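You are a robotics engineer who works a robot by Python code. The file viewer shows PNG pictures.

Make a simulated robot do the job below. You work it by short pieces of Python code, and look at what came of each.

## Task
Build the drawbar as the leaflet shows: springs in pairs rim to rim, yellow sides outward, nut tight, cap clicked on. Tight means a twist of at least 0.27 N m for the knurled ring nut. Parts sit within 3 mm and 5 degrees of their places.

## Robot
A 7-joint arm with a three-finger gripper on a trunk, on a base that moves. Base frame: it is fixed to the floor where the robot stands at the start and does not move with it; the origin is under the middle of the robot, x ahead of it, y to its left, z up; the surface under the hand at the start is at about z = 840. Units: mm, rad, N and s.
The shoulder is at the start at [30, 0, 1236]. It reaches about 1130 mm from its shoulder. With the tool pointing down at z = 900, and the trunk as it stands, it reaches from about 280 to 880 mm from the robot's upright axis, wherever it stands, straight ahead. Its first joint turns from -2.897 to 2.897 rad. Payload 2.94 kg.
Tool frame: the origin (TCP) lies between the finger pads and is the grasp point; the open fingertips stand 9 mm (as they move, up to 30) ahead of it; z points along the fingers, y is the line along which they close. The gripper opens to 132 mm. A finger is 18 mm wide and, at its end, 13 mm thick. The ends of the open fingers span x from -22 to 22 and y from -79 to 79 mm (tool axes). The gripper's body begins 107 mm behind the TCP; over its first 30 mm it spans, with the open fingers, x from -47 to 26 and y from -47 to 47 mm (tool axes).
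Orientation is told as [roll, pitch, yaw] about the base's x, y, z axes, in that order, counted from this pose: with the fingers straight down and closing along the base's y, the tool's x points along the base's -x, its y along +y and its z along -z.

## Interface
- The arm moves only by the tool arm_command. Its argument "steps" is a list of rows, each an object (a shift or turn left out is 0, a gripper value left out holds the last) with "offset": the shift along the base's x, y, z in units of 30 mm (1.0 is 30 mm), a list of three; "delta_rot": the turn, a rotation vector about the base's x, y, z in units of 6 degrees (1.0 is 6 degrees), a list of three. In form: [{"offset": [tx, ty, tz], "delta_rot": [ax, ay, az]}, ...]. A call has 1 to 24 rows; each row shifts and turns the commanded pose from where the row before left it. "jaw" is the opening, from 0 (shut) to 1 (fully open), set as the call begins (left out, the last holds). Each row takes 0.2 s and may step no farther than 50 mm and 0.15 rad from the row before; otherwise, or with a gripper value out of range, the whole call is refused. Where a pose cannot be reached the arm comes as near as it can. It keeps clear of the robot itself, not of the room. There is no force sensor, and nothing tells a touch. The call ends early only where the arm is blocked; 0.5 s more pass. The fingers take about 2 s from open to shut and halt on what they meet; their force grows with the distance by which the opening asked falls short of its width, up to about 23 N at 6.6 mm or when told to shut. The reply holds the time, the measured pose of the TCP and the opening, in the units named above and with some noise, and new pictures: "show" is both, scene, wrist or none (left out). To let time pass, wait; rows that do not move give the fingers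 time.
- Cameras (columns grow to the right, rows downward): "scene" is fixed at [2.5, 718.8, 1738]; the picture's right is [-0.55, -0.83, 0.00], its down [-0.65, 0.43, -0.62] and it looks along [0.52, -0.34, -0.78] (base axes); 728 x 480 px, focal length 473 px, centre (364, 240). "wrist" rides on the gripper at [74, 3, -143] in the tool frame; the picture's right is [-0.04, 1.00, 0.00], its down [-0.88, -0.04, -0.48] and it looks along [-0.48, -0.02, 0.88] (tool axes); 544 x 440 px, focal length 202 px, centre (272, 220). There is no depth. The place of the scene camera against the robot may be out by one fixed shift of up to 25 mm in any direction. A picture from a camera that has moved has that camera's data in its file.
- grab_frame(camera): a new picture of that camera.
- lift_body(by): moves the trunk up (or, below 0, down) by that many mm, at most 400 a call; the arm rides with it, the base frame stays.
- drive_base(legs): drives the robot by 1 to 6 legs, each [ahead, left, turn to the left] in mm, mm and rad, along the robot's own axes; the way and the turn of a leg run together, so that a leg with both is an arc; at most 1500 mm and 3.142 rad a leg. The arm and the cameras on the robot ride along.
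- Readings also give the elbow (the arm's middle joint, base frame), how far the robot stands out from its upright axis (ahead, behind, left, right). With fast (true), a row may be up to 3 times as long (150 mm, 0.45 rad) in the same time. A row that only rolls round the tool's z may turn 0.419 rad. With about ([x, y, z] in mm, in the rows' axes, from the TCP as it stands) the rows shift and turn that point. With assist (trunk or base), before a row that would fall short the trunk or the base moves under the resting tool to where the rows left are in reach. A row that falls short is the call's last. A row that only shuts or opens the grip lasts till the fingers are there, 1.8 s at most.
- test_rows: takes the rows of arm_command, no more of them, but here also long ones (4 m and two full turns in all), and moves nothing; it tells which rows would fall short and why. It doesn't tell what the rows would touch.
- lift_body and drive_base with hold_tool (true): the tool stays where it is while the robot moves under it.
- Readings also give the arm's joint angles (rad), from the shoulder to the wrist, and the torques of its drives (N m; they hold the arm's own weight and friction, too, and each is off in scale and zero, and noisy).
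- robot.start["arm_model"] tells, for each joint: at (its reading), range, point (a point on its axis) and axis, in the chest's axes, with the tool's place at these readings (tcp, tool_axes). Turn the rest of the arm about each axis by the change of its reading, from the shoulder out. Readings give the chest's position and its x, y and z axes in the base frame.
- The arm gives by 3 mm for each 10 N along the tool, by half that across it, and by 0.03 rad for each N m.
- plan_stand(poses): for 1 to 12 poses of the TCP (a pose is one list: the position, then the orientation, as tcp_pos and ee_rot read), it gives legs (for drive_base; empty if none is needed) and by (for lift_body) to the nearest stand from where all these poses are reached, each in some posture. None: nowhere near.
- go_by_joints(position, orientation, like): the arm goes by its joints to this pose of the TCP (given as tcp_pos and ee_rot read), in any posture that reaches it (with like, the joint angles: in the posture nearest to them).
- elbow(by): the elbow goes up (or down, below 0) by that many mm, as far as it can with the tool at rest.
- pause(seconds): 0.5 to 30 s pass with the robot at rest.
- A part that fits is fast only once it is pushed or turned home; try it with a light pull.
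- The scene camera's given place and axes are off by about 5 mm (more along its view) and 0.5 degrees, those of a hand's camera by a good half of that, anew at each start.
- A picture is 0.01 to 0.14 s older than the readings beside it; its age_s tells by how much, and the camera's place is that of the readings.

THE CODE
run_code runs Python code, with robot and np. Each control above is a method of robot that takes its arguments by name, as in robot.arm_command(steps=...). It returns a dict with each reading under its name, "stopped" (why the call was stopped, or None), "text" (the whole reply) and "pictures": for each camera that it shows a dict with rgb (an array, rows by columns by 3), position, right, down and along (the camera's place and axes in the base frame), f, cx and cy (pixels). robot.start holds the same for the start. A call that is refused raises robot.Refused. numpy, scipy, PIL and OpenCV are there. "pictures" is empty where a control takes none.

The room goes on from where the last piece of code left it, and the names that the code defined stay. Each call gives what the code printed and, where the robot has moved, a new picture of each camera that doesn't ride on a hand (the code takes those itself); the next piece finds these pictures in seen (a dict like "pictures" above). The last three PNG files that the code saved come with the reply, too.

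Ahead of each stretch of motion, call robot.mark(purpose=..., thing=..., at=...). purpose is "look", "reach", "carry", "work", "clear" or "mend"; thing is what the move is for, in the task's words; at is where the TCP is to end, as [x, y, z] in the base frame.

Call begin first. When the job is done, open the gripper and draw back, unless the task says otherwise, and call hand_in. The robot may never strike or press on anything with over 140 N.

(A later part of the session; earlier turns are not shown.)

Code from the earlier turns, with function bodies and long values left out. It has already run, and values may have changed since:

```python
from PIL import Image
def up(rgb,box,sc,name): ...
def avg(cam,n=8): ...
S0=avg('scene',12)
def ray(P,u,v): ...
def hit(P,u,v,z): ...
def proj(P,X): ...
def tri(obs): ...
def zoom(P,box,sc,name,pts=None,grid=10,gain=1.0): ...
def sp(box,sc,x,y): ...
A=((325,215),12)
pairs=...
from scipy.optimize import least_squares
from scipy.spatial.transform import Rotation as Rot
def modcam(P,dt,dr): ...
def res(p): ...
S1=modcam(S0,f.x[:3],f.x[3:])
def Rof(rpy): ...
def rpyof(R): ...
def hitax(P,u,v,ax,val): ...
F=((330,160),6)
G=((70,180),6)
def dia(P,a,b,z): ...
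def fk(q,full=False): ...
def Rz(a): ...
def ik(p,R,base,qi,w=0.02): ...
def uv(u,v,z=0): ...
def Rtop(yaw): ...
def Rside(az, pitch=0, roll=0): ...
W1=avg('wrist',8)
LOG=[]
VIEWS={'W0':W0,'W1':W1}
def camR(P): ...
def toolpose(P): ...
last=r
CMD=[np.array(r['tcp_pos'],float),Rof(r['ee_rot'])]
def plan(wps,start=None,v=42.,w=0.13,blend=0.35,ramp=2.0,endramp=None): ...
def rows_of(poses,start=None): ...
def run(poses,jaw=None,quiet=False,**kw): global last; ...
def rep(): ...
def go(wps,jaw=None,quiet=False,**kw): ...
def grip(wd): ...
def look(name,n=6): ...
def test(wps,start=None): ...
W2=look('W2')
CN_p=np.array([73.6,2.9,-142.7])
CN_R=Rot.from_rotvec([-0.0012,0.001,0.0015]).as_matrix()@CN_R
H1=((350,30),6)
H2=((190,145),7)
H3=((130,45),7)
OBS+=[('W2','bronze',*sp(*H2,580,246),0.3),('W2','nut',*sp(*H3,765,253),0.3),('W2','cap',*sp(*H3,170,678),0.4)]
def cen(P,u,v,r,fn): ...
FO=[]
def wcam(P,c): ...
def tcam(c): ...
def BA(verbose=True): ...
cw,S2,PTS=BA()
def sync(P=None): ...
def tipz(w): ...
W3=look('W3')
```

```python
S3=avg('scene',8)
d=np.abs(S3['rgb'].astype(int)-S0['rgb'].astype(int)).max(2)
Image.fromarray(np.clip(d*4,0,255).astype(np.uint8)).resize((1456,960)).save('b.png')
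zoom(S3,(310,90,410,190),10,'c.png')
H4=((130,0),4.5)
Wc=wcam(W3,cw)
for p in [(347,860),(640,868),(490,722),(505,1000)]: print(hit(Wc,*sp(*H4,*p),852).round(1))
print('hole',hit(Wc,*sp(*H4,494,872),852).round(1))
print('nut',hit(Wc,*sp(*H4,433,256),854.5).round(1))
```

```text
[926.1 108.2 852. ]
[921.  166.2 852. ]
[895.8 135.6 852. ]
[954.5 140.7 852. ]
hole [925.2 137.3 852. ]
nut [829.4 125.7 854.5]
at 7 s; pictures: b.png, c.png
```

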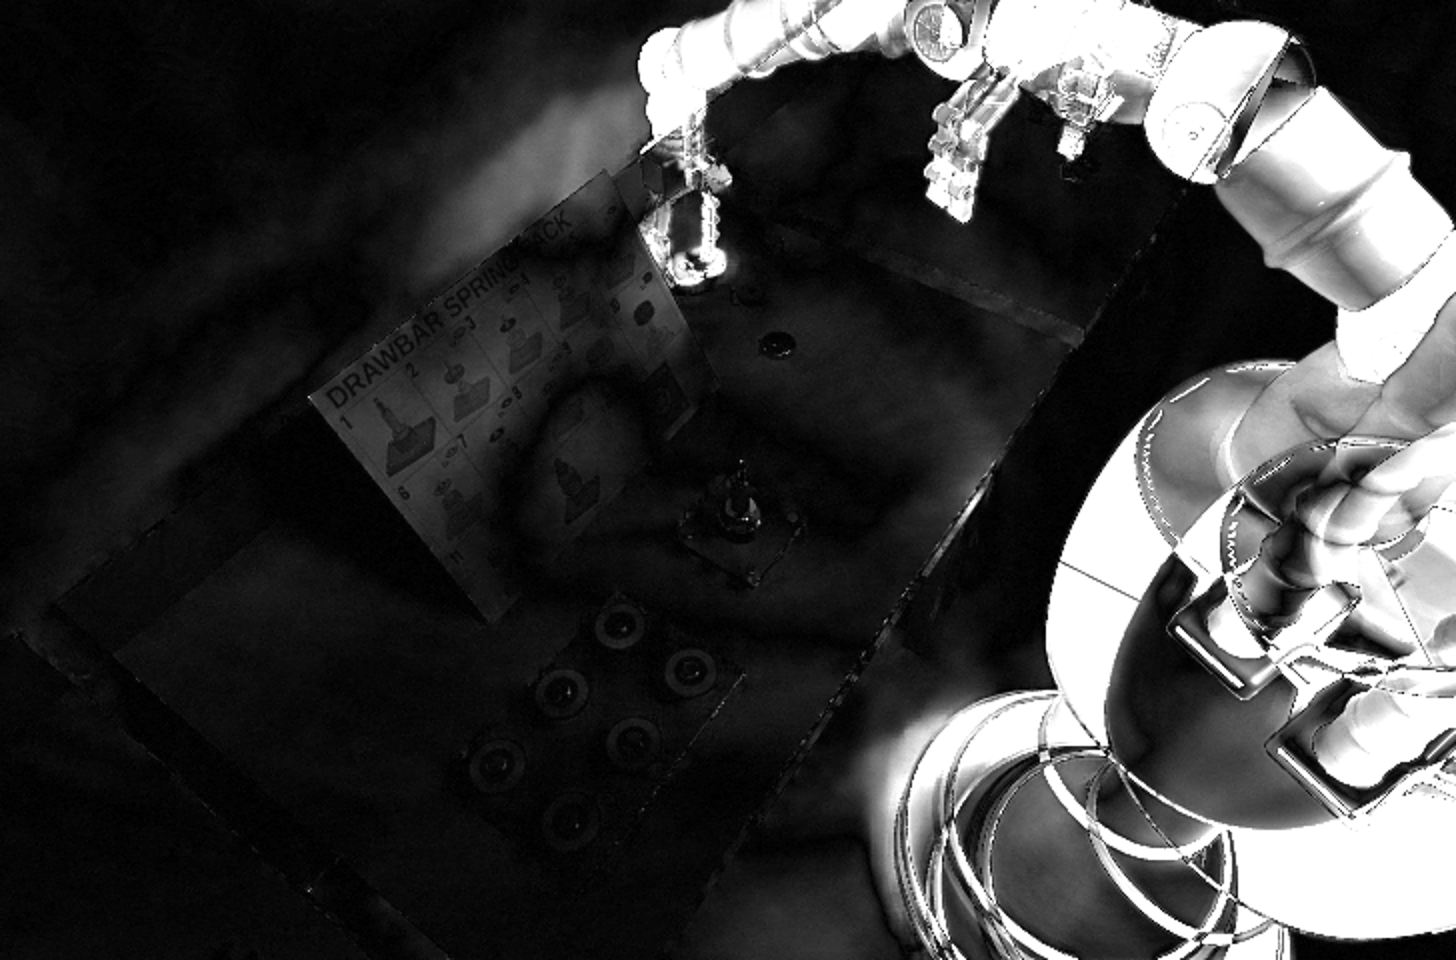

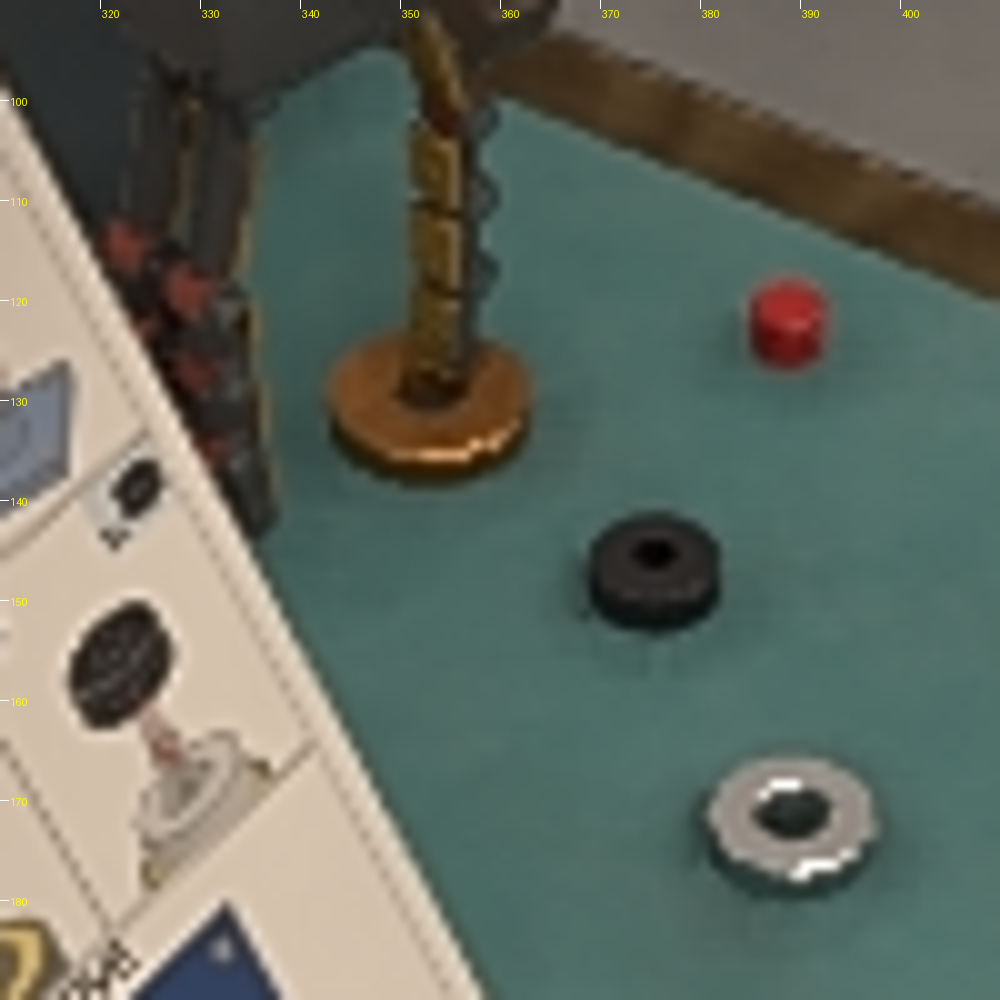

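```python
robot.mark(purpose='mend',thing='bronze washer',at=[925.2,137.3,886])
go([([926.4,169,889],None),([925.2,137.3,890],None),([925.2,137.3,885],None)],v=14,blend=0.25,ramp=1)
W4=look('W4'); zoom(W4,(130,0,400,270),4.5,'a.png',gain=1.3)
```

```text
t 8.9 tcp [923.9, 137.4, 883.8] cmd [925.2 137.3 885. ] rot err [0.002  0.0003 0.001 ] w 73.5 
 q [-0.197, 1.079, 0.286, 0.777, 0.002, 0.991, 0.042] tq [0.45, -33.05, -26.08, -14.08, 0.14, -0.25, 0.08]
W4 tool by cam [924.82 138.66 882.83] d [-0.38  1.36 -2.17] rot [ 0.0009 -0.0004  0.0041]
at 9 s; pictures: scene, a.png
```

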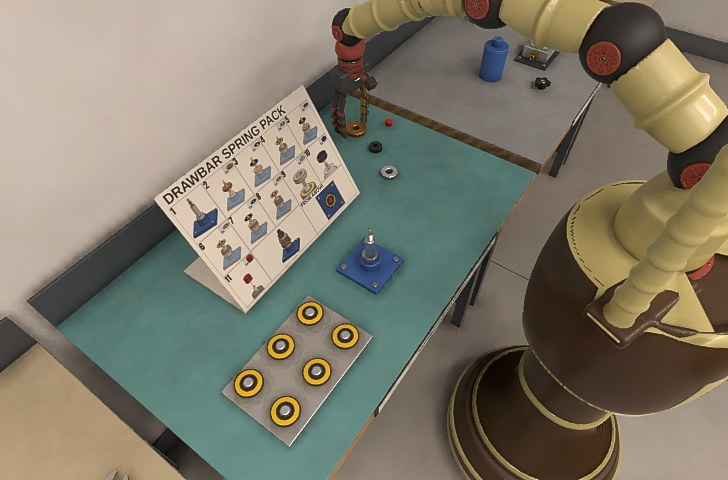

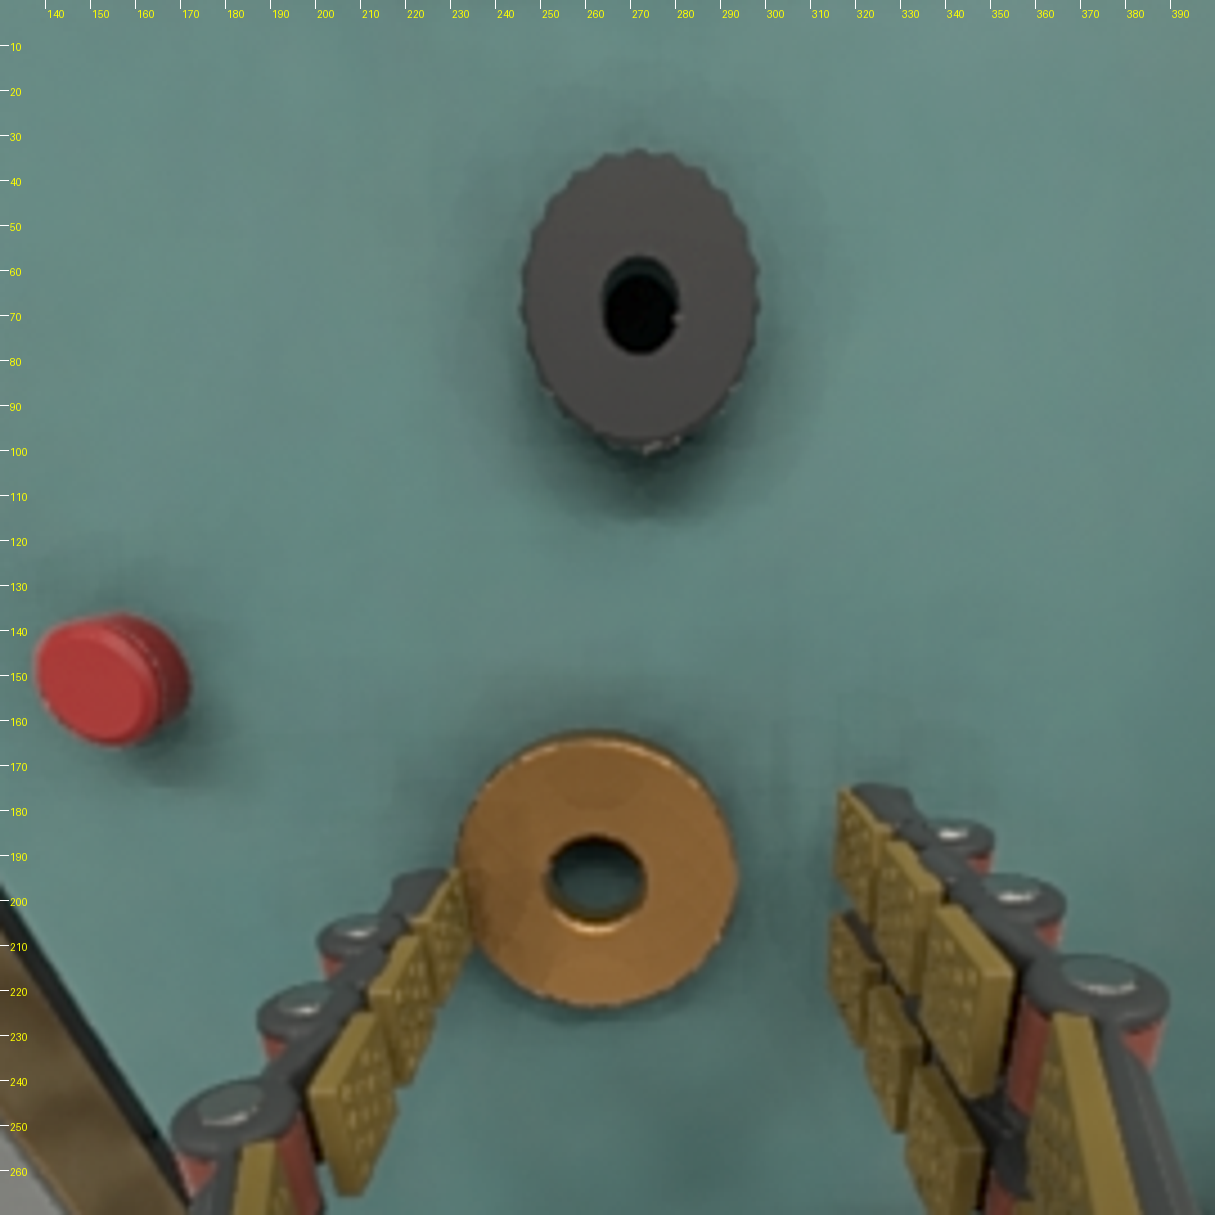

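```python
Wc=wcam(W4,cw)
b=hit(Wc,*sp(*H4,596,884),852); print(b.round(1),'nut',hit(Wc,*sp(*H4,640,305),854.5).round(1))
OBS+=[('W3','nut',*sp(*H4,433,256),0.8),('W4','nut',*sp(*H4,640,306),0.8),('W4','cap',*sp(*H4,94,688),0.8)]
robot.mark(purpose='reach',thing='bronze washer',at=[b[0],b[1],874])
go([([b[0],b[1]-0.5,884],None),([b[0],b[1]-0.5,874.5],None)],v=10,blend=0.25,ramp=1)
W5=look('W5'); zoom(W5,(130,0,400,270),4.5,'a.png',gain=1.3)
```

```text
[924.3 127.9 852. ] nut [828.7 126.4 854.5]
t 10.1 tcp [923.5, 127.6, 872.0] cmd [924.3 127.4 874.5] rot err [-0.0001  0.001   0.001 ] w 73.5 
 q [-0.185, 1.089, 0.293, 0.777, 0.002, 0.976, 0.03] tq [0.04, -33.19, -26.58, -14.21, 0.12, -0.29, 0.07]
W5 tool by cam [924.7  128.25 872.55] d [ 0.4   0.84 -1.95] rot [-0.0007 -0.0008  0.0029]
at 10 s; pictures: scene, a.png
```

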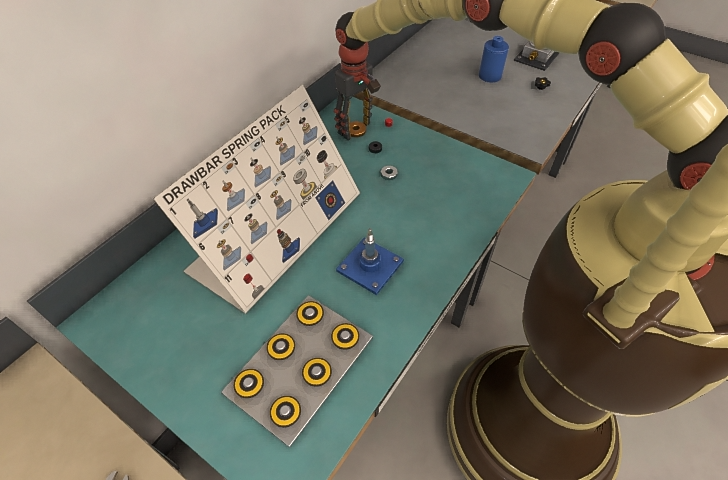

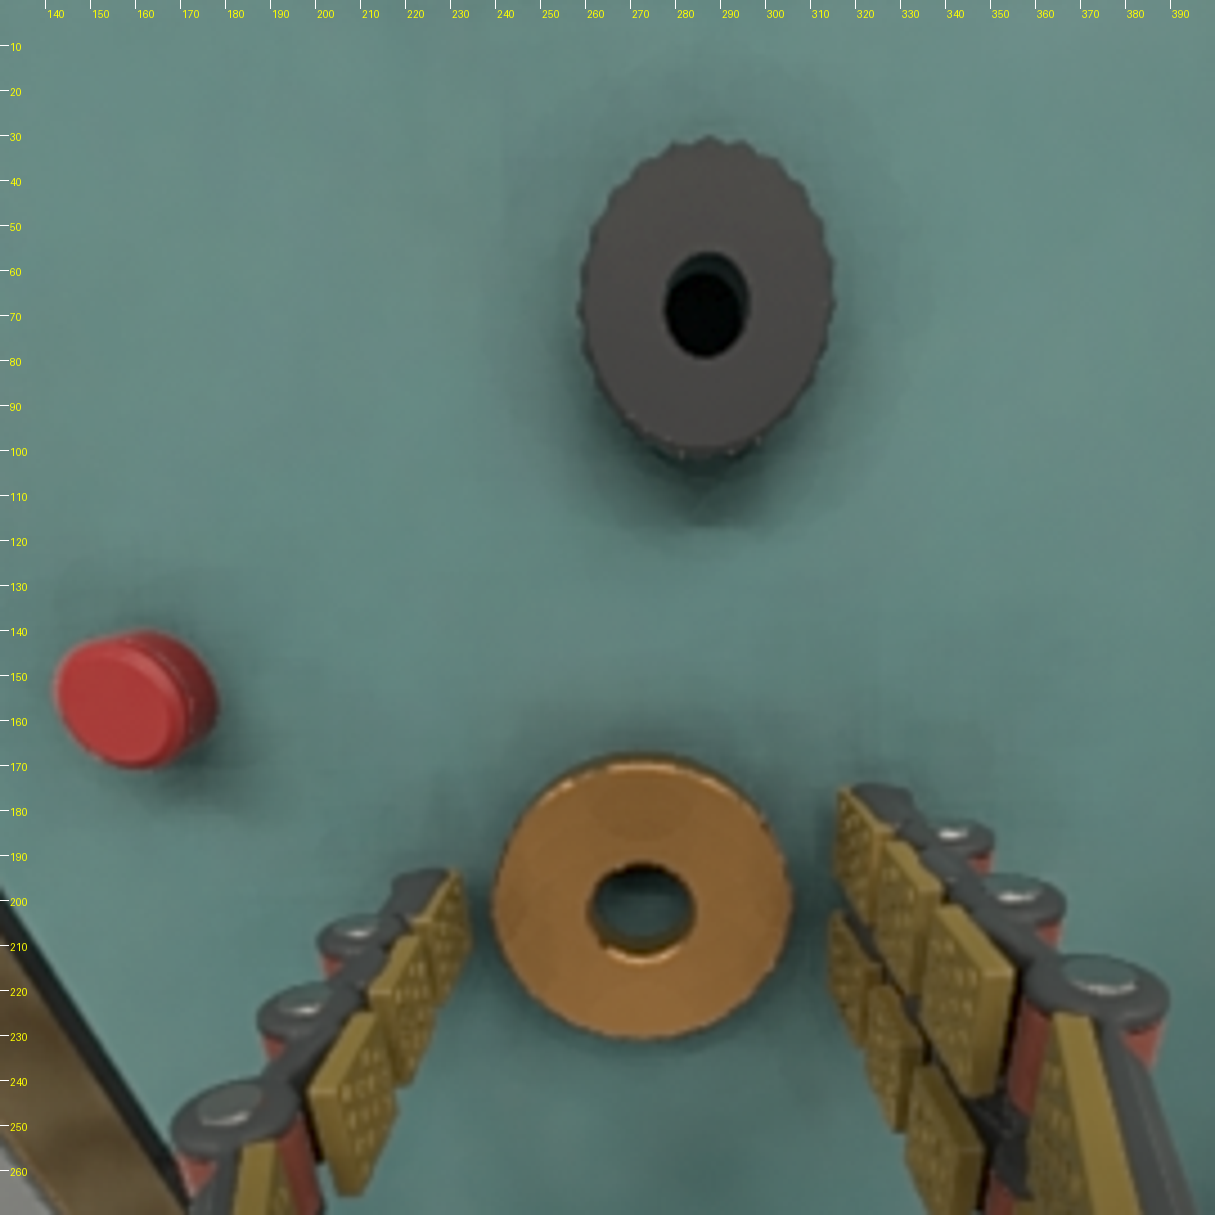

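```python
grip(46)
W6=look('W6'); zoom(W6,(215,145,335,255),9,'a.png',gain=1.3)
```

```text
t 11.3 tcp [923.3, 127.4, 872.0] cmd [924.3 127.4 874.5] rot err [-0.0001  0.001   0.001 ] w 57.5 
 q [-0.185, 1.089, 0.291, 0.777, 0.0, 0.977, 0.031] tq [0.4, -32.65, -26.03, -13.51, 0.32, -0.25, -0.1]
W6 tool by cam [924.45 127.92 872.57] d [ 0.15  0.51 -1.93] rot [-0.0023  0.0002  0.0028]
at 11 s; pictures: scene, a.png
```

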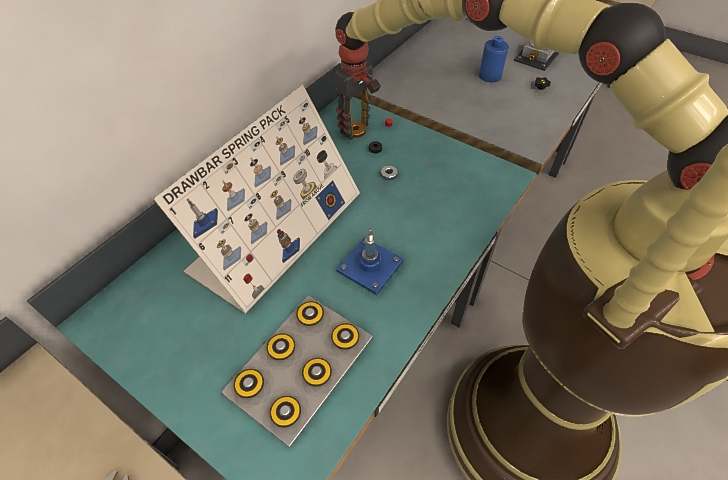

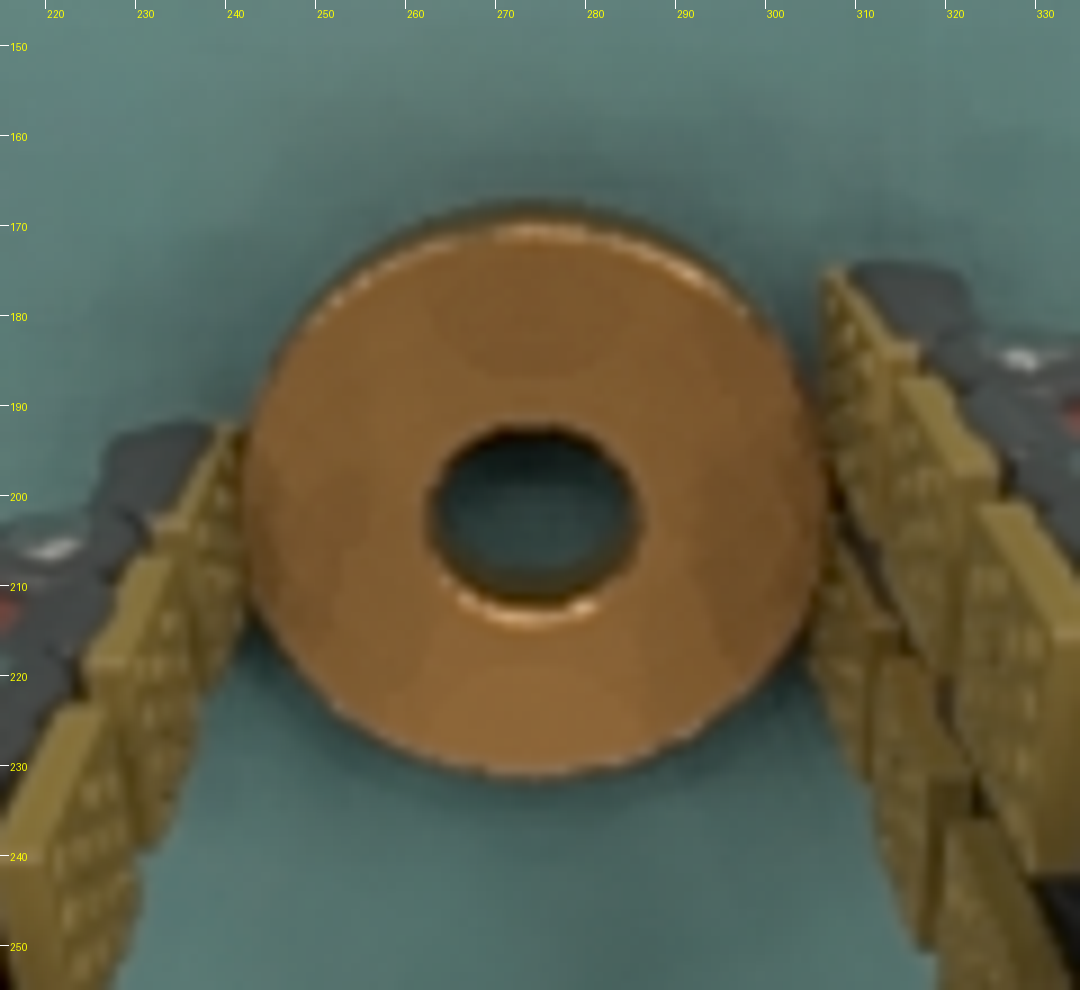

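```python
robot.mark(purpose='carry',thing='bronze washer',at=[506,360,925])
go([([922,128,925],None),(uv(730,-130,1020),Rtop(0.3)),(uv(625,70,1030),Rtop(0.55))])
W7=look('W7'); zoom(W7,(0,0,544,440),2,'a.png',grid=50)
```

```text
t 14.6 tcp [552.5, 298.0, 1027.7] cmd [ 552.5  300.5 1030. ] rot err [-0.0045 -0.0004  0.003 ] w 57.5 
 q [-0.656, 0.164, 0.599, 1.681, -0.003, 0.695, 0.106] tq [0.33, -19.35, -22.16, -11.51, 0.23, -0.26, 0.03]
W7 tool by cam [ 551.87  300.22 1027.51] d [-0.59 -0.29 -2.49] rot [-0.0028 -0.0016  0.0033]
at 15 s; pictures: scene, a.png
```

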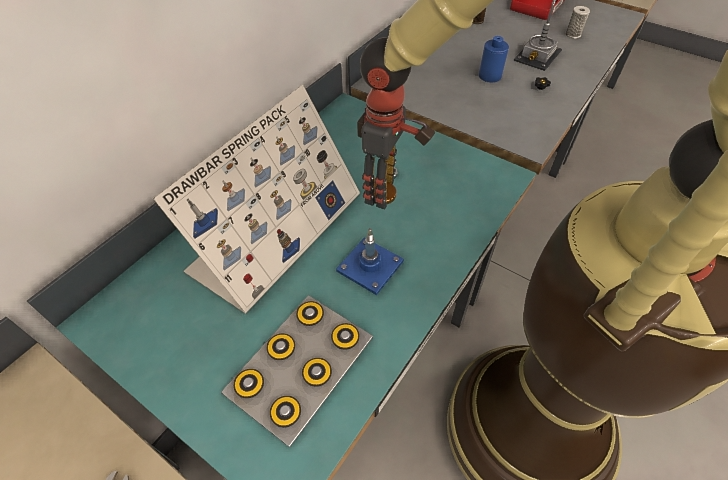

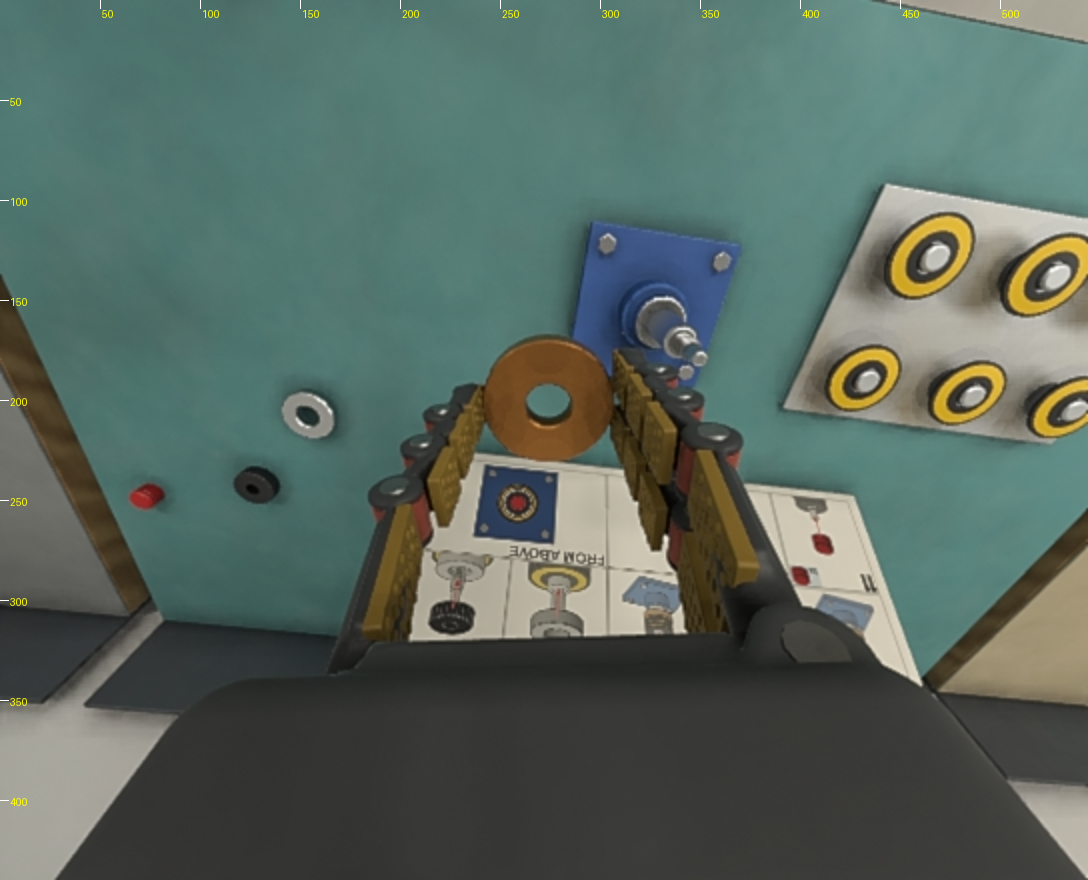

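```python
zoom(W7,(235,100,385,240),8,'a.png')
zoom(W7,(385,85,544,230),7,'b.png')
zoom(W7,(55,180,295,325),5,'c.png')
```

```text
at 15 s; pictures: a.png, b.png, c.png
```

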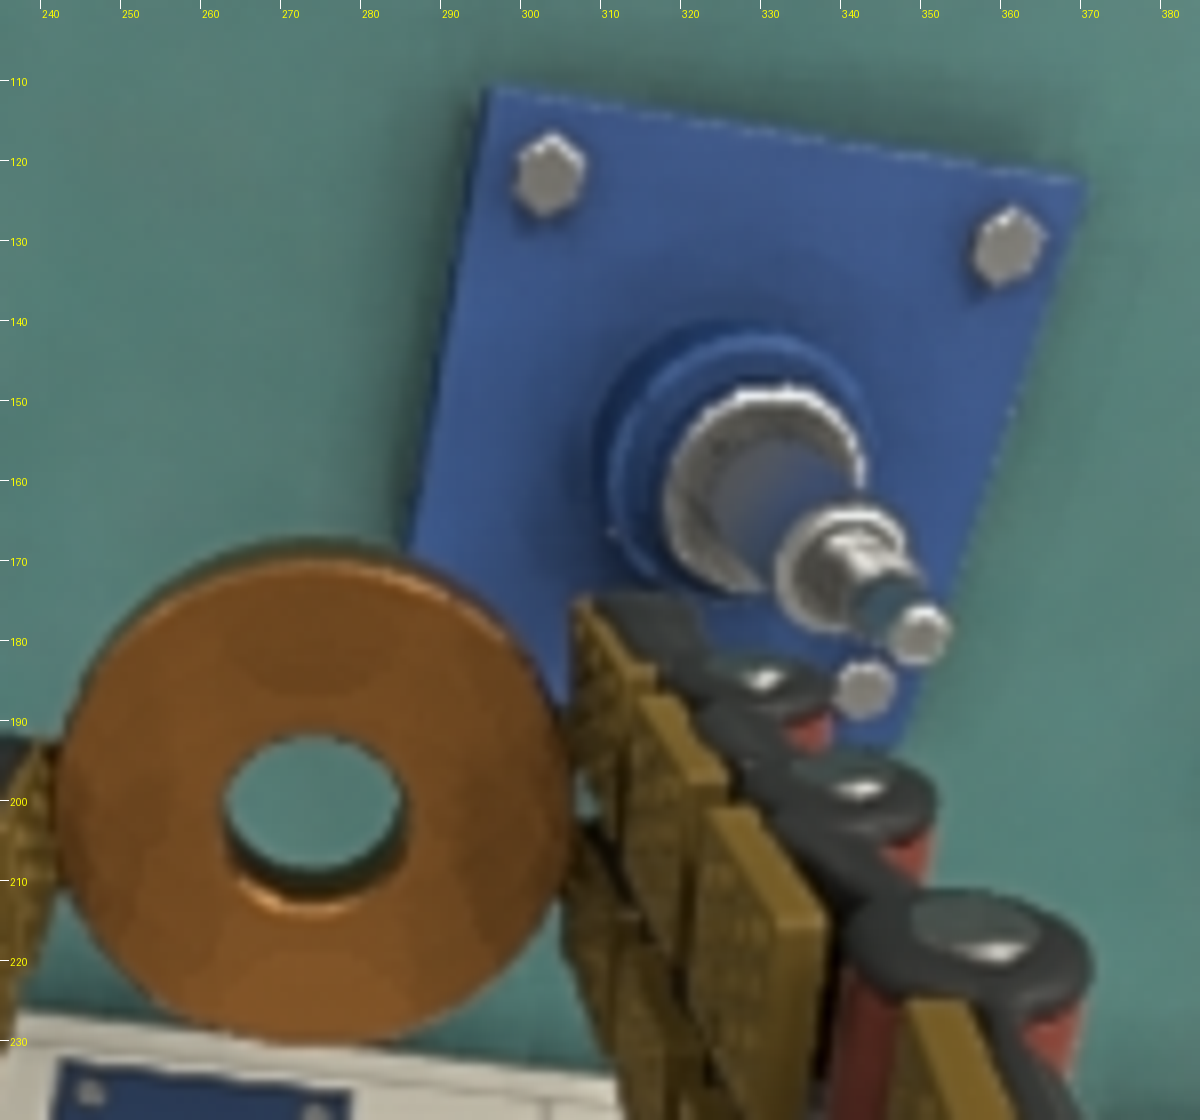

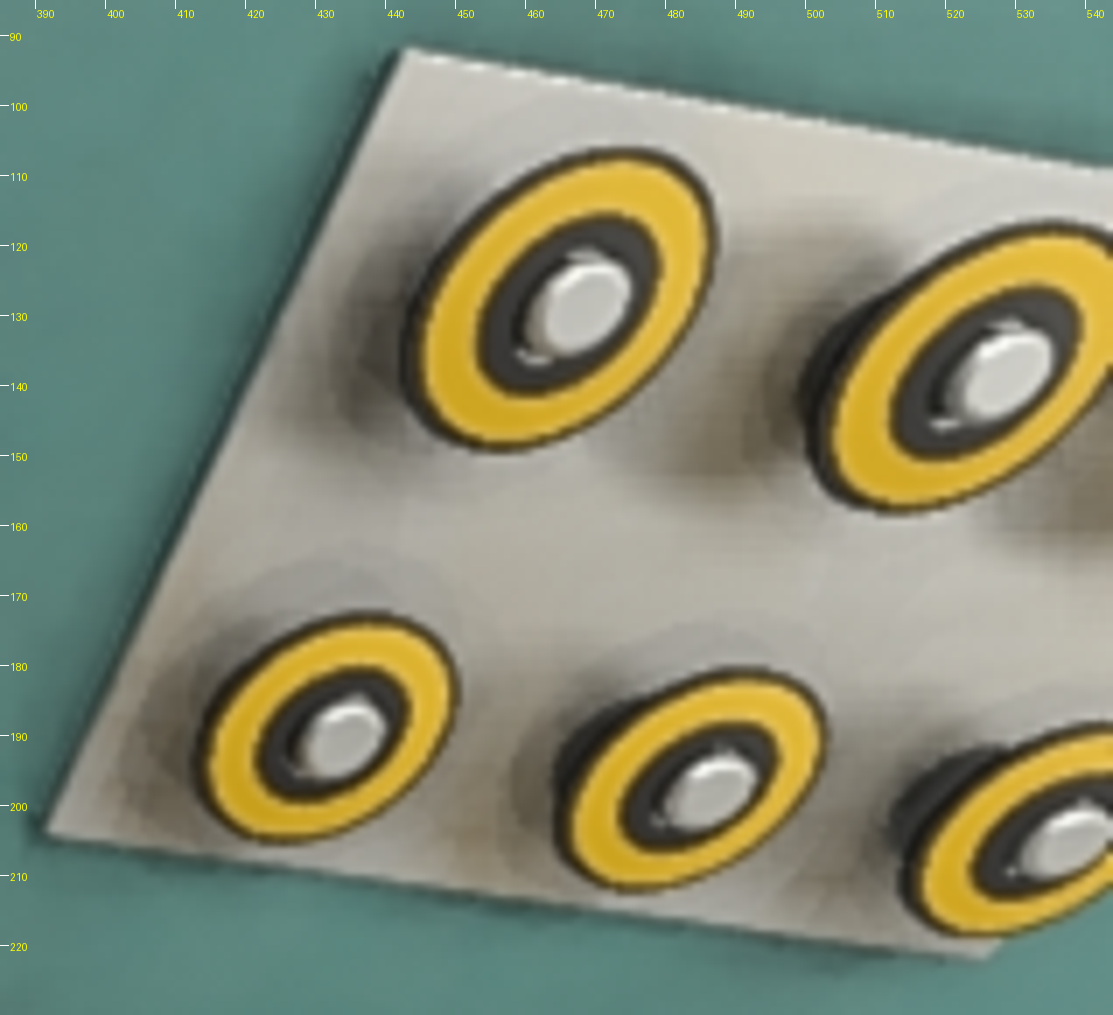

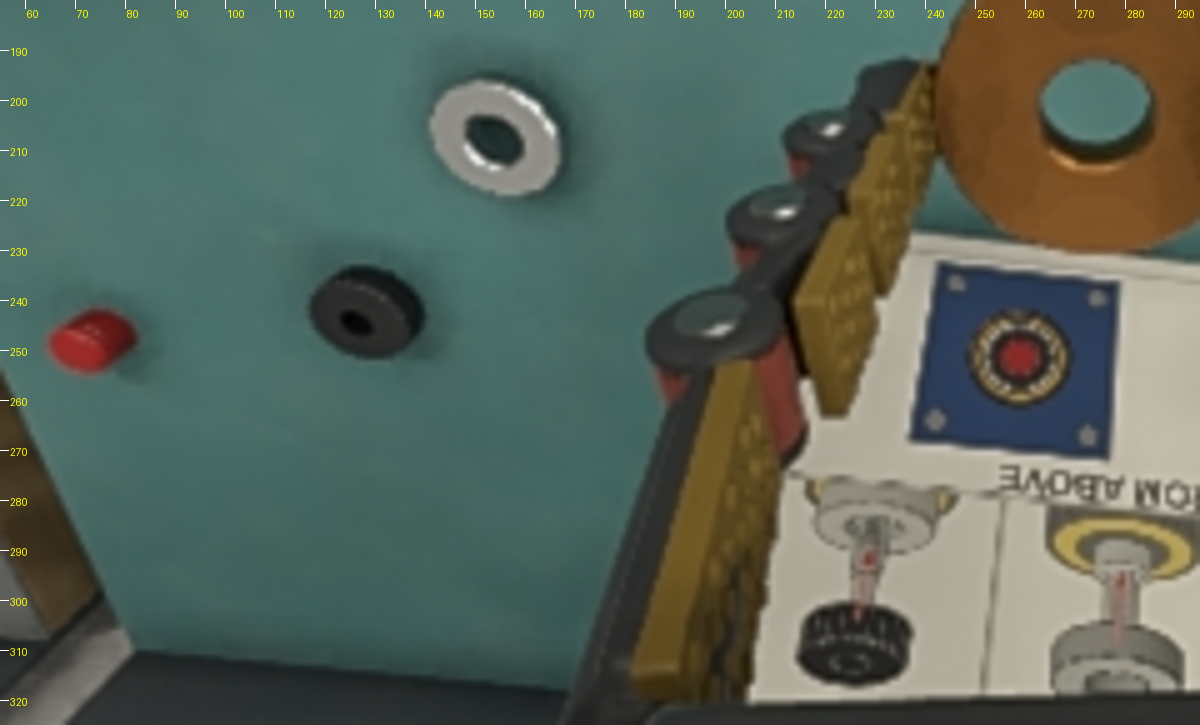

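```python
from scipy.ndimage import map_coordinates
I1=((235,100),8);I2=((385,85),7);I3=((55,180),5)
for k,p in dict(tip=(921,635),bolt1=(550,176),bolt2=(1010,246),bolt4=(865,690),collar=(766,491),shoulder=(842,569)).items(): OBS.append(('W7',k,*sp(*I1,*p),0.3))
for k,p in dict(p_near1=(585,306),p_near2=(1006,375),p_far1=(346,740),p_far2=(713,793),trayc1=(403,48),trayc2=(46,830)).items(): OBS.append(('W7',k,*sp(*I2,*p),0.35))
for k,p in dict(steel=(493,141),nut=(357,322),cap=(78,350)).items(): OBS.append(('W7',k,*sp(*I3,*p),0.35))
READ={'W0':robot.start}
for (rr,P) in LOG:
    for k,v in VIEWS.items():
        if v is P: READ[k]=rr
def fused(name):
    p,R=toolpose(VIEWS[name]); rr=READ[name]; p2=np.array(rr['tcp_pos']); R2=Rof(rr['ee_rot'])
    return (p+p2)/2,Rot.from_rotvec(Rot.from_matrix(R2@R.T).as_rotvec()/2).as_matrix()@R
def look(name,n=6):
    P=avg('wrist',n); P['w']=last['gripper_width']; VIEWS[name]=P; READ[name]=last; p,R=fused(name)
    print(name,'tool',p.round(2),'d',(p-CMD[0]).round(2),'rot',Rot.from_matrix(R@CMD[1].T).as_rotvec().round(4)); return P
FUS={}
def vcam(name,c,d=np.zeros(6)):
    if name not in FUS: FUS[name]=fused(name)
    p,R=FUS[name]; p=p+d[:3]; R=Rot.from_rotvec(d[3:]).as_matrix()@R
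    Rc=R@Rot.from_rotvec(c[3:6]).as_matrix()@CN_R
    return dict(position=p+R@(CN_p+c[:3]),right=Rc[:,0],down=Rc[:,1],along=Rc[:,2],f=201.7,cx=272.,cy=220.,rgb=VIEWS[name]['rgb'],tp=p,tR=R)
def hits(P,UV,z):
    d=np.array(P['along'])[None]+np.outer((UV[:,0]-P['cx'])/P['f'],P['right'])+np.outer((UV[:,1]-P['cy'])/P['f'],P['down'])
    o=np.array(P['position']); t=(z-o[2])/d[:,2]; return o+d*t[:,None],t
def ringedges(P,c,n=24,Rm=np.eye(3),rm=21.3):
    rgb=P['rgb'].astype(float); Y=(rgb[...,0]+rgb[...,1])/2-rgb[...,2]; Lm=(rgb[...,0]+rgb[...,1])/2
    out=[[],[]]; rs=np.arange(11,32,0.1)
    for a in np.arange(n)*2*np.pi/n:
        q=proj(P,np.array(c)+np.outer(rs,Rm@[np.cos(a),np.sin(a),0]))
        if q.min()<1 or q[:,0].max()>rgb.shape[1]-1 or q[:,1].max()>rgb.shape[0]-1: continue
        y=map_coordinates(Y,[q[:,1]-0.5,q[:,0]-0.5],order=1); m=np.argmax(y*(abs(rs-rm)<4))
        if y[m]<90: continue
        h=y[m]*0.5
        i=m
        while i<len(rs)-1 and y[i]>h: i+=1
        j=m
        while j>0 and y[j]>h: j-=1
        if i<len(rs)-1 and j>0 and 5<rs[i]-rs[j]<12: out[0].append(q[i]); out[1].append(q[j])
    return [np.array(o).reshape(-1,2) for o in out]
SPR={}
e1=PTS['p_near2']-PTS['p_near1']
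for i in range(3):
    SPR['n%d'%(i+1)]=np.r_[(PTS['p_near1']+i*e1)[:2],861]; SPR['f%d'%(i+1)]=np.r_[(PTS['p_far1']+i*e1)[:2],861]
RE=[]
def addrings(v,keys):
    P=dict(S2,rgb=S0['rgb']) if v=='S0' else vcam(v,cw)
    for k in keys:
        o,i=ringedges(P,SPR[k])
        if len(o)>=8: RE.append((v,k,o,i))
        print(v,k,len(o),end='; ')
for v in ['S0','W0','W1','W7']: addrings(v,SPR)
DV={}
def BA(verbose=True):
    global cw,S2,PTS,DV,RING
    names=sorted({o[1] for o in OBS if sum(1 for x in OBS if x[1]==o[1])>1}); ws=sorted({f_[0] for f_ in FO})
    vs=sorted(({o[0] for o in OBS}|{o[0] for o in RE})-{'S0'}); sk=sorted(SPR)
    X0=[PTS[n] if n in PTS else tri([((S2 if o[0]=='S0' else vcam(o[0],cw)),o[2],o[3]) for o in OBS if o[1]==n])[0] for n in names]
    parts=[cw,[-6,-13,-20,0.008,0,0.003],[13,8.5,26,0.5],[tipz(a) for a in ws],np.ravel(X0),np.ravel([DV.get(v,np.zeros(6)) for v in vs]),np.ravel([SPR[k][:2] for k in sk]),[861,1.2,25.5,17]]
    ix=np.cumsum([0]+[len(a) for a in parts]); x0=np.concatenate(parts).astype(float)
    def r(x):
        c,s,pd,tz,X,dv,sx,rg=[x[ix[i]:ix[i+1]] for i in range(8)]; X=X.reshape(-1,3); dv=dv.reshape(-1,6); sx=sx.reshape(-1,2)
        cams={v:vcam(v,c,dv[i]) for i,v in enumerate(vs)}; cams['S0']=modcam(S0,s[:3],s[3:]); out=[]
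        for v,n,a,b,sg in OBS:
            if n in names: out.append((proj(cams[v],X[names.index(n)])-[a,b])/sg)
        for v,k,o,i in RE:
            for pts,z,rad in((o,rg[0],rg[2]),(i,rg[0]+rg[1],rg[3])):
                Q,t=hits(cams[v],pts,z); out.append((np.linalg.norm(Q[:,:2]-sx[sk.index(k)],axis=1)-rad)*cams[v]['f']/t/0.5*min(1,abs(cams[v]['position'][2]-z)/np.mean(t)))
        T=tcam(c)
        for w_,side,(xi,xj),back,a,b in FO: out.append((proj(T,[xi*pd[0]+xj*pd[1],side*(w_/2+pd[3]),tz[ws.index(w_)]-back*pd[2]])-[a,b])/0.5)
        out+=[c[:3]/2.5,c[3:]/0.005,s[:3]/18,s[3:]/0.007,[(tz[ws.index(132.2)]-8.7)/0.7,pd[3]/0.5],(dv[:,:3]/0.45).ravel(),(dv[:,3:]/0.0013).ravel()]
        return np.concatenate(out)
    f=least_squares(r,x0,loss='soft_l1',f_scale=2,x_scale='jac',max_nfev=25); x=f.x
    sd=np.sqrt(np.diag(np.linalg.inv(f.jac.T@f.jac)))
    c,s,pd,tz,X,dv,sx,rg=[x[ix[i]:ix[i+1]] for i in range(8)]
    print('\nwrist',c.round(4),sd[:6].round(4)); print('scene',s.round(4)); print('pads',pd.round(2),ws,tz.round(1),'rms',np.sqrt(np.mean(f.fun**2)).round(2)); print('ring',rg.round(2),sd[-4:].round(2))
    cw=c; S2=modcam(S0,s[:3],s[3:]); PTS=dict(zip(names,X.reshape(-1,3))); DV=dict(zip(vs,dv.reshape(-1,6))); RING=rg
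    for k,a in zip(sk,sx.reshape(-1,2)): SPR[k]=np.r_[a,rg[0]]
    if verbose:
        for n,a,s_ in zip(names,X.reshape(-1,3),sd[ix[4]:ix[5]].reshape(-1,3)): print(n,a.round(1),s_.round(1))
        print({k:v.round(1).tolist() for k,v in SPR.items()})
np.set_printoptions(suppress=True,linewidth=150)
BA()
def V(name): return vcam(name,cw,DV.get(name,np.zeros(6)))
```

```text
S0 n1 24; S0 f1 24; S0 n2 24; S0 f2 24; S0 n3 24; S0 f3 24; W0 n1 24; W0 f1 21; W0 n2 24; W0 f2 24; W0 n3 0; W0 f3 9; W1 n1 24; W1 f1 24; W1 n2 10; W1 f2 17; W1 n3 0; W1 f3 0; W7 n1 20; W7 f1 18; W7 n2 14; W7 f2 17; W7 n3 0; W7 f3 8; 
wrist [-1.6627 -1.0436 -0.27    0.003  -0.0034  0.0021] [0.5504 0.2627 1.1526 0.0013 0.0015 0.0012]
scene [ -5.4548  -7.9807 -21.8131   0.0085  -0.0007  -0.0025]
pads [12.8   8.35 25.88  0.73] [81.6, 132.2] [25.6  8.7] rms 0.42
ring [862.89   0.74  25.66  16.12] [1.92 0.12 0.1  0.07]
bolt1 [481.5 307.7 853.6] [0.7 0.7 2.1]
bolt2 [451.  386.2 853.2] [0.7 0.9 2.1]
bolt4 [529.7 416.6 853.1] [0.8 0.9 2.1]
bronze [925.9 169.5 848.9] [1.  0.5 2.2]
cap [894.   32.1 853.1] [0.8 0.8 1.8]
collar [505.4 362.5 888.1] [0.8 0.8 2.1]
leaf_bl [550.8 648.6 841.3] [1.  1.6 2.1]
leaf_br [706.5 256.5 845.1] [1.6 0.9 2.5]
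nut [827.3 125.7 851.9] [0.6 0.4 1.5]
p_far1 [463.7 539.4 867.5] [0.8 1.4 2. ]
p_far2 [431.4 623.5 866.9] [0.9 1.6 2. ]
p_near1 [379.7 506.7 867.6] [0.8 1.3 2. ]
p_near2 [347.4 591.1 867.4] [0.9 1.6 2. ]
shoulder [506.4 362.9 933.9] [0.7 0.8 1.9]
steel [724.4 152.8 850. ] [1.8 0.9 2.6]
tip [505.5 362.3 968.8] [0.7 0.8 1.8]
trayc1 [357.5 455.8 841.6] [0.9 1.1 2.1]
trayc2 [514.8 516.5 842.5] [0.9 1.3 2.1]
{'n1': [380.3, 507.0, 862.9], 'f1': [464.4, 539.6, 862.9], 'n2': [347.9, 591.1, 862.9], 'f2': [431.9, 623.7, 862.9], 'n3': [315.4, 675.3, 862.9], 'f3': [399.4, 707.7, 862.9]}
at 15 s; pictures: none, as the robot has not moved
```

```python
T=tcam(cw)
for p in [(57,800),(578,800),(315,557),(310,1046),(222,815),(410,815),(315,732),(313,913)]: print(hitax(T,*sp(*I1,*p),2,20.3).round(2))
AXY=np.array([505.7,362.4])
go([([*AXY,1016],Rtop(0.7)),([*AXY,1008],None)],v=30)
W8=look('W8'); zoom(W8,(210,115,350,255),8,'a.png')
```

```text
[  4.12 -27.79  20.3 ]
[ 1.54 29.11 20.3 ]
[29.46  1.48 20.3 ]
[-28.65  -1.47  20.3 ]
[ 1.53 -9.88 20.3 ]
[ 0.59 10.75 20.3 ]
[10.7   0.72 20.3 ]
[-10.99  -0.39  20.3 ]
t 16.0 tcp [504.5, 360.9, 1006.3] cmd [ 505.7  362.4 1008. ] rot err [ 0.0006 -0.0008 -0.    ] w 57.5 
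 q [-0.805, 0.199, 0.616, 1.663, 0.0, 0.654, 0.103] tq [0.14, -20.29, -22.14, -10.7, 0.23, -0.23, 0.03]
W8 tool [ 504.06  361.18 1006.75] d [-1.64 -1.22 -1.25] rot [ 0.0012 -0.0015 -0.0006]
at 16 s; pictures: scene, a.png
```

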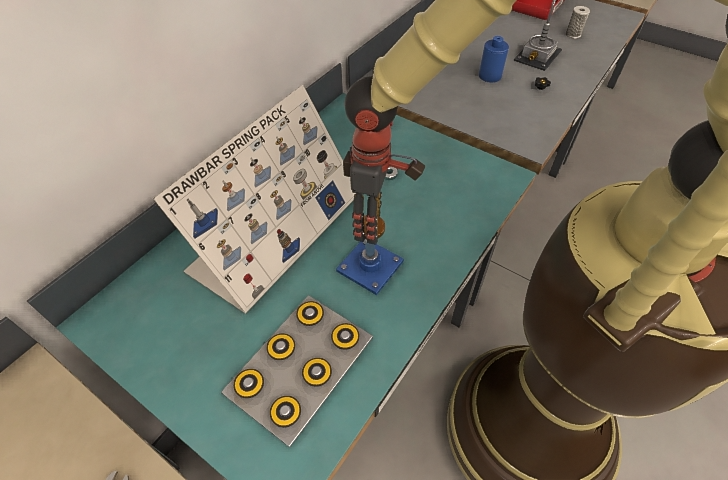

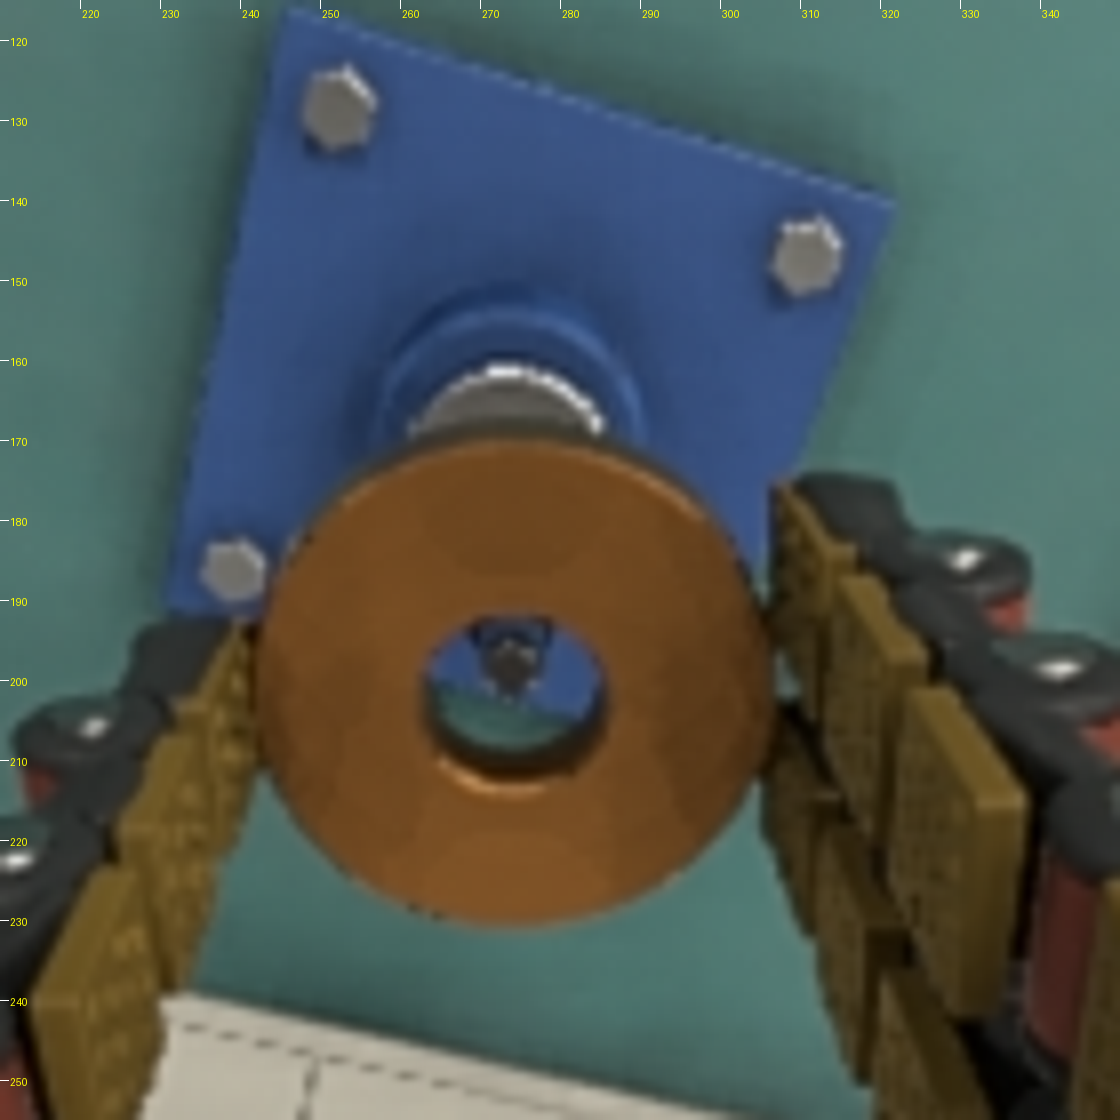

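```python
J=((210,115),8)
for k,p in dict(tip=(511,668),bolt1=(340,110),bolt2=(808,257),bolt3=(234,569)).items(): OBS.append(('W8',k,*sp(*J,*p),0.3))
addrings('W8',SPR); BA()
print((PTS['bolt1']+PTS['bolt2']+PTS['bolt3']+PTS['bolt4'])/4)
T=tcam(cw); hc=np.mean([hitax(T,*sp(*I1,*p),2,22) for p in [(315,557),(310,1046),(315,732),(313,913)]],0); print(hc)
C8=V('W8'); hw=C8['tp']+C8['tR']@hc; print('hole',hw,'tip',PTS['tip'])
```

```text
W8 n1 24; W8 f1 18; W8 n2 24; W8 f2 24; W8 n3 24; W8 f3 24; 
wrist [-1.5669 -1.1219 -0.5096  0.0022 -0.003   0.0027] [0.5426 0.2401 1.1474 0.0011 0.0013 0.0011]
scene [ -4.5749  -8.9333 -20.2334   0.0098   0.0002  -0.0027]
pads [12.81  8.36 25.9   0.84] [81.6, 132.2] [25.7  8.7] rms 0.4
ring [863.98   0.81  25.61  16.15] [1.73 0.09 0.08 0.06]
bolt1 [481.4 308.1 854.3] [0.6 0.5 1.9]
bolt2 [451.  386.3 854.2] [0.6 0.7 1.9]
bolt3 [559.1 337.7 855.3] [0.9 0.7 2.5]
bolt4 [529.5 416.7 854.1] [0.7 0.8 2. ]
bronze [925.7 169.5 849.1] [1.  0.5 2.1]
cap [893.8  32.1 853. ] [0.8 0.8 1.7]
collar [505.3 362.7 889. ] [0.7 0.7 1.9]
leaf_bl [550.8 648.7 842.4] [0.9 1.4 1.9]
leaf_br [706.2 256.7 845.7] [1.6 0.9 2.4]
nut [827.1 125.8 852.1] [0.6 0.4 1.5]
p_far1 [463.7 539.5 868.6] [0.7 1.1 1.8]
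p_far2 [431.4 623.6 868. ] [0.7 1.4 1.8]
p_near1 [379.8 506.9 868.7] [0.7 1.1 1.8]
p_near2 [347.5 591.2 868.6] [0.7 1.3 1.8]
shoulder [506.3 363.  934.8] [0.7 0.7 1.8]
steel [724.  153.1 850.4] [1.8 0.9 2.6]
tip [505.6 362.2 970.1] [0.6 0.6 1.7]
trayc1 [357.5 456.  842.7] [0.7 0.9 1.9]
trayc2 [514.7 516.7 843.5] [0.8 1.1 1.9]
{'n1': [380.3, 507.2, 864.0], 'f1': [464.4, 539.7, 864.0], 'n2': [347.9, 591.3, 864.0], 'f2': [432.0, 623.7, 864.0], 'n3': [315.5, 675.4, 864.0], 'f3': [399.5, 707.8, 864.0]}
[505.24934081 362.21348662 854.48707346]
[-0.55616518  0.07747663 22.        ]
hole [504.34494055 361.27276281 984.3622339 ] tip [505.58249436 362.23637112 970.05499507]
at 16 s; pictures: none, as the robot has not moved
```

```python
def rel(dx=0,dy=0,dz=0): return CMD[0]+np.array([dx,dy,dz])
go([(rel(1.2,1.0,-10),None),(rel(1.2,1.0,-38),None)],v=14,ramp=1)
W9=look('W9'); C9=V('W9')
def circ(c,r,n=36,Rm=np.eye(3)): 
    a=np.arange(n)*2*np.pi/n; return np.array(c)+r*np.c_[np.cos(a),np.sin(a),0*a]@Rm.T
AXY=np.array([505.5,362.3])
zoom(W9,(230,150,320,245),12,'a.png',pts=np.r_[proj(C9,circ([*AXY,970],3.5,12)),proj(C9,circ([*AXY,951],6,16))],gain=1.3)
```

```text
t 17.3 tcp [506.7, 363.2, 968.6] cmd [506.9 363.4 970. ] rot err [-0.0006  0.0008 -0.    ] w 57.5 
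 q [-0.803, 0.258, 0.646, 1.639, 0.002, 0.593, 0.101] tq [0.32, -20.27, -21.72, -11.2, 0.19, -0.49, -0.04]
W9 tool [506.69 363.08 968.67] d [-0.21 -0.32 -1.33] rot [ 0.0001 -0.0013 -0.0005]
at 17 s; pictures: scene, a.png
```

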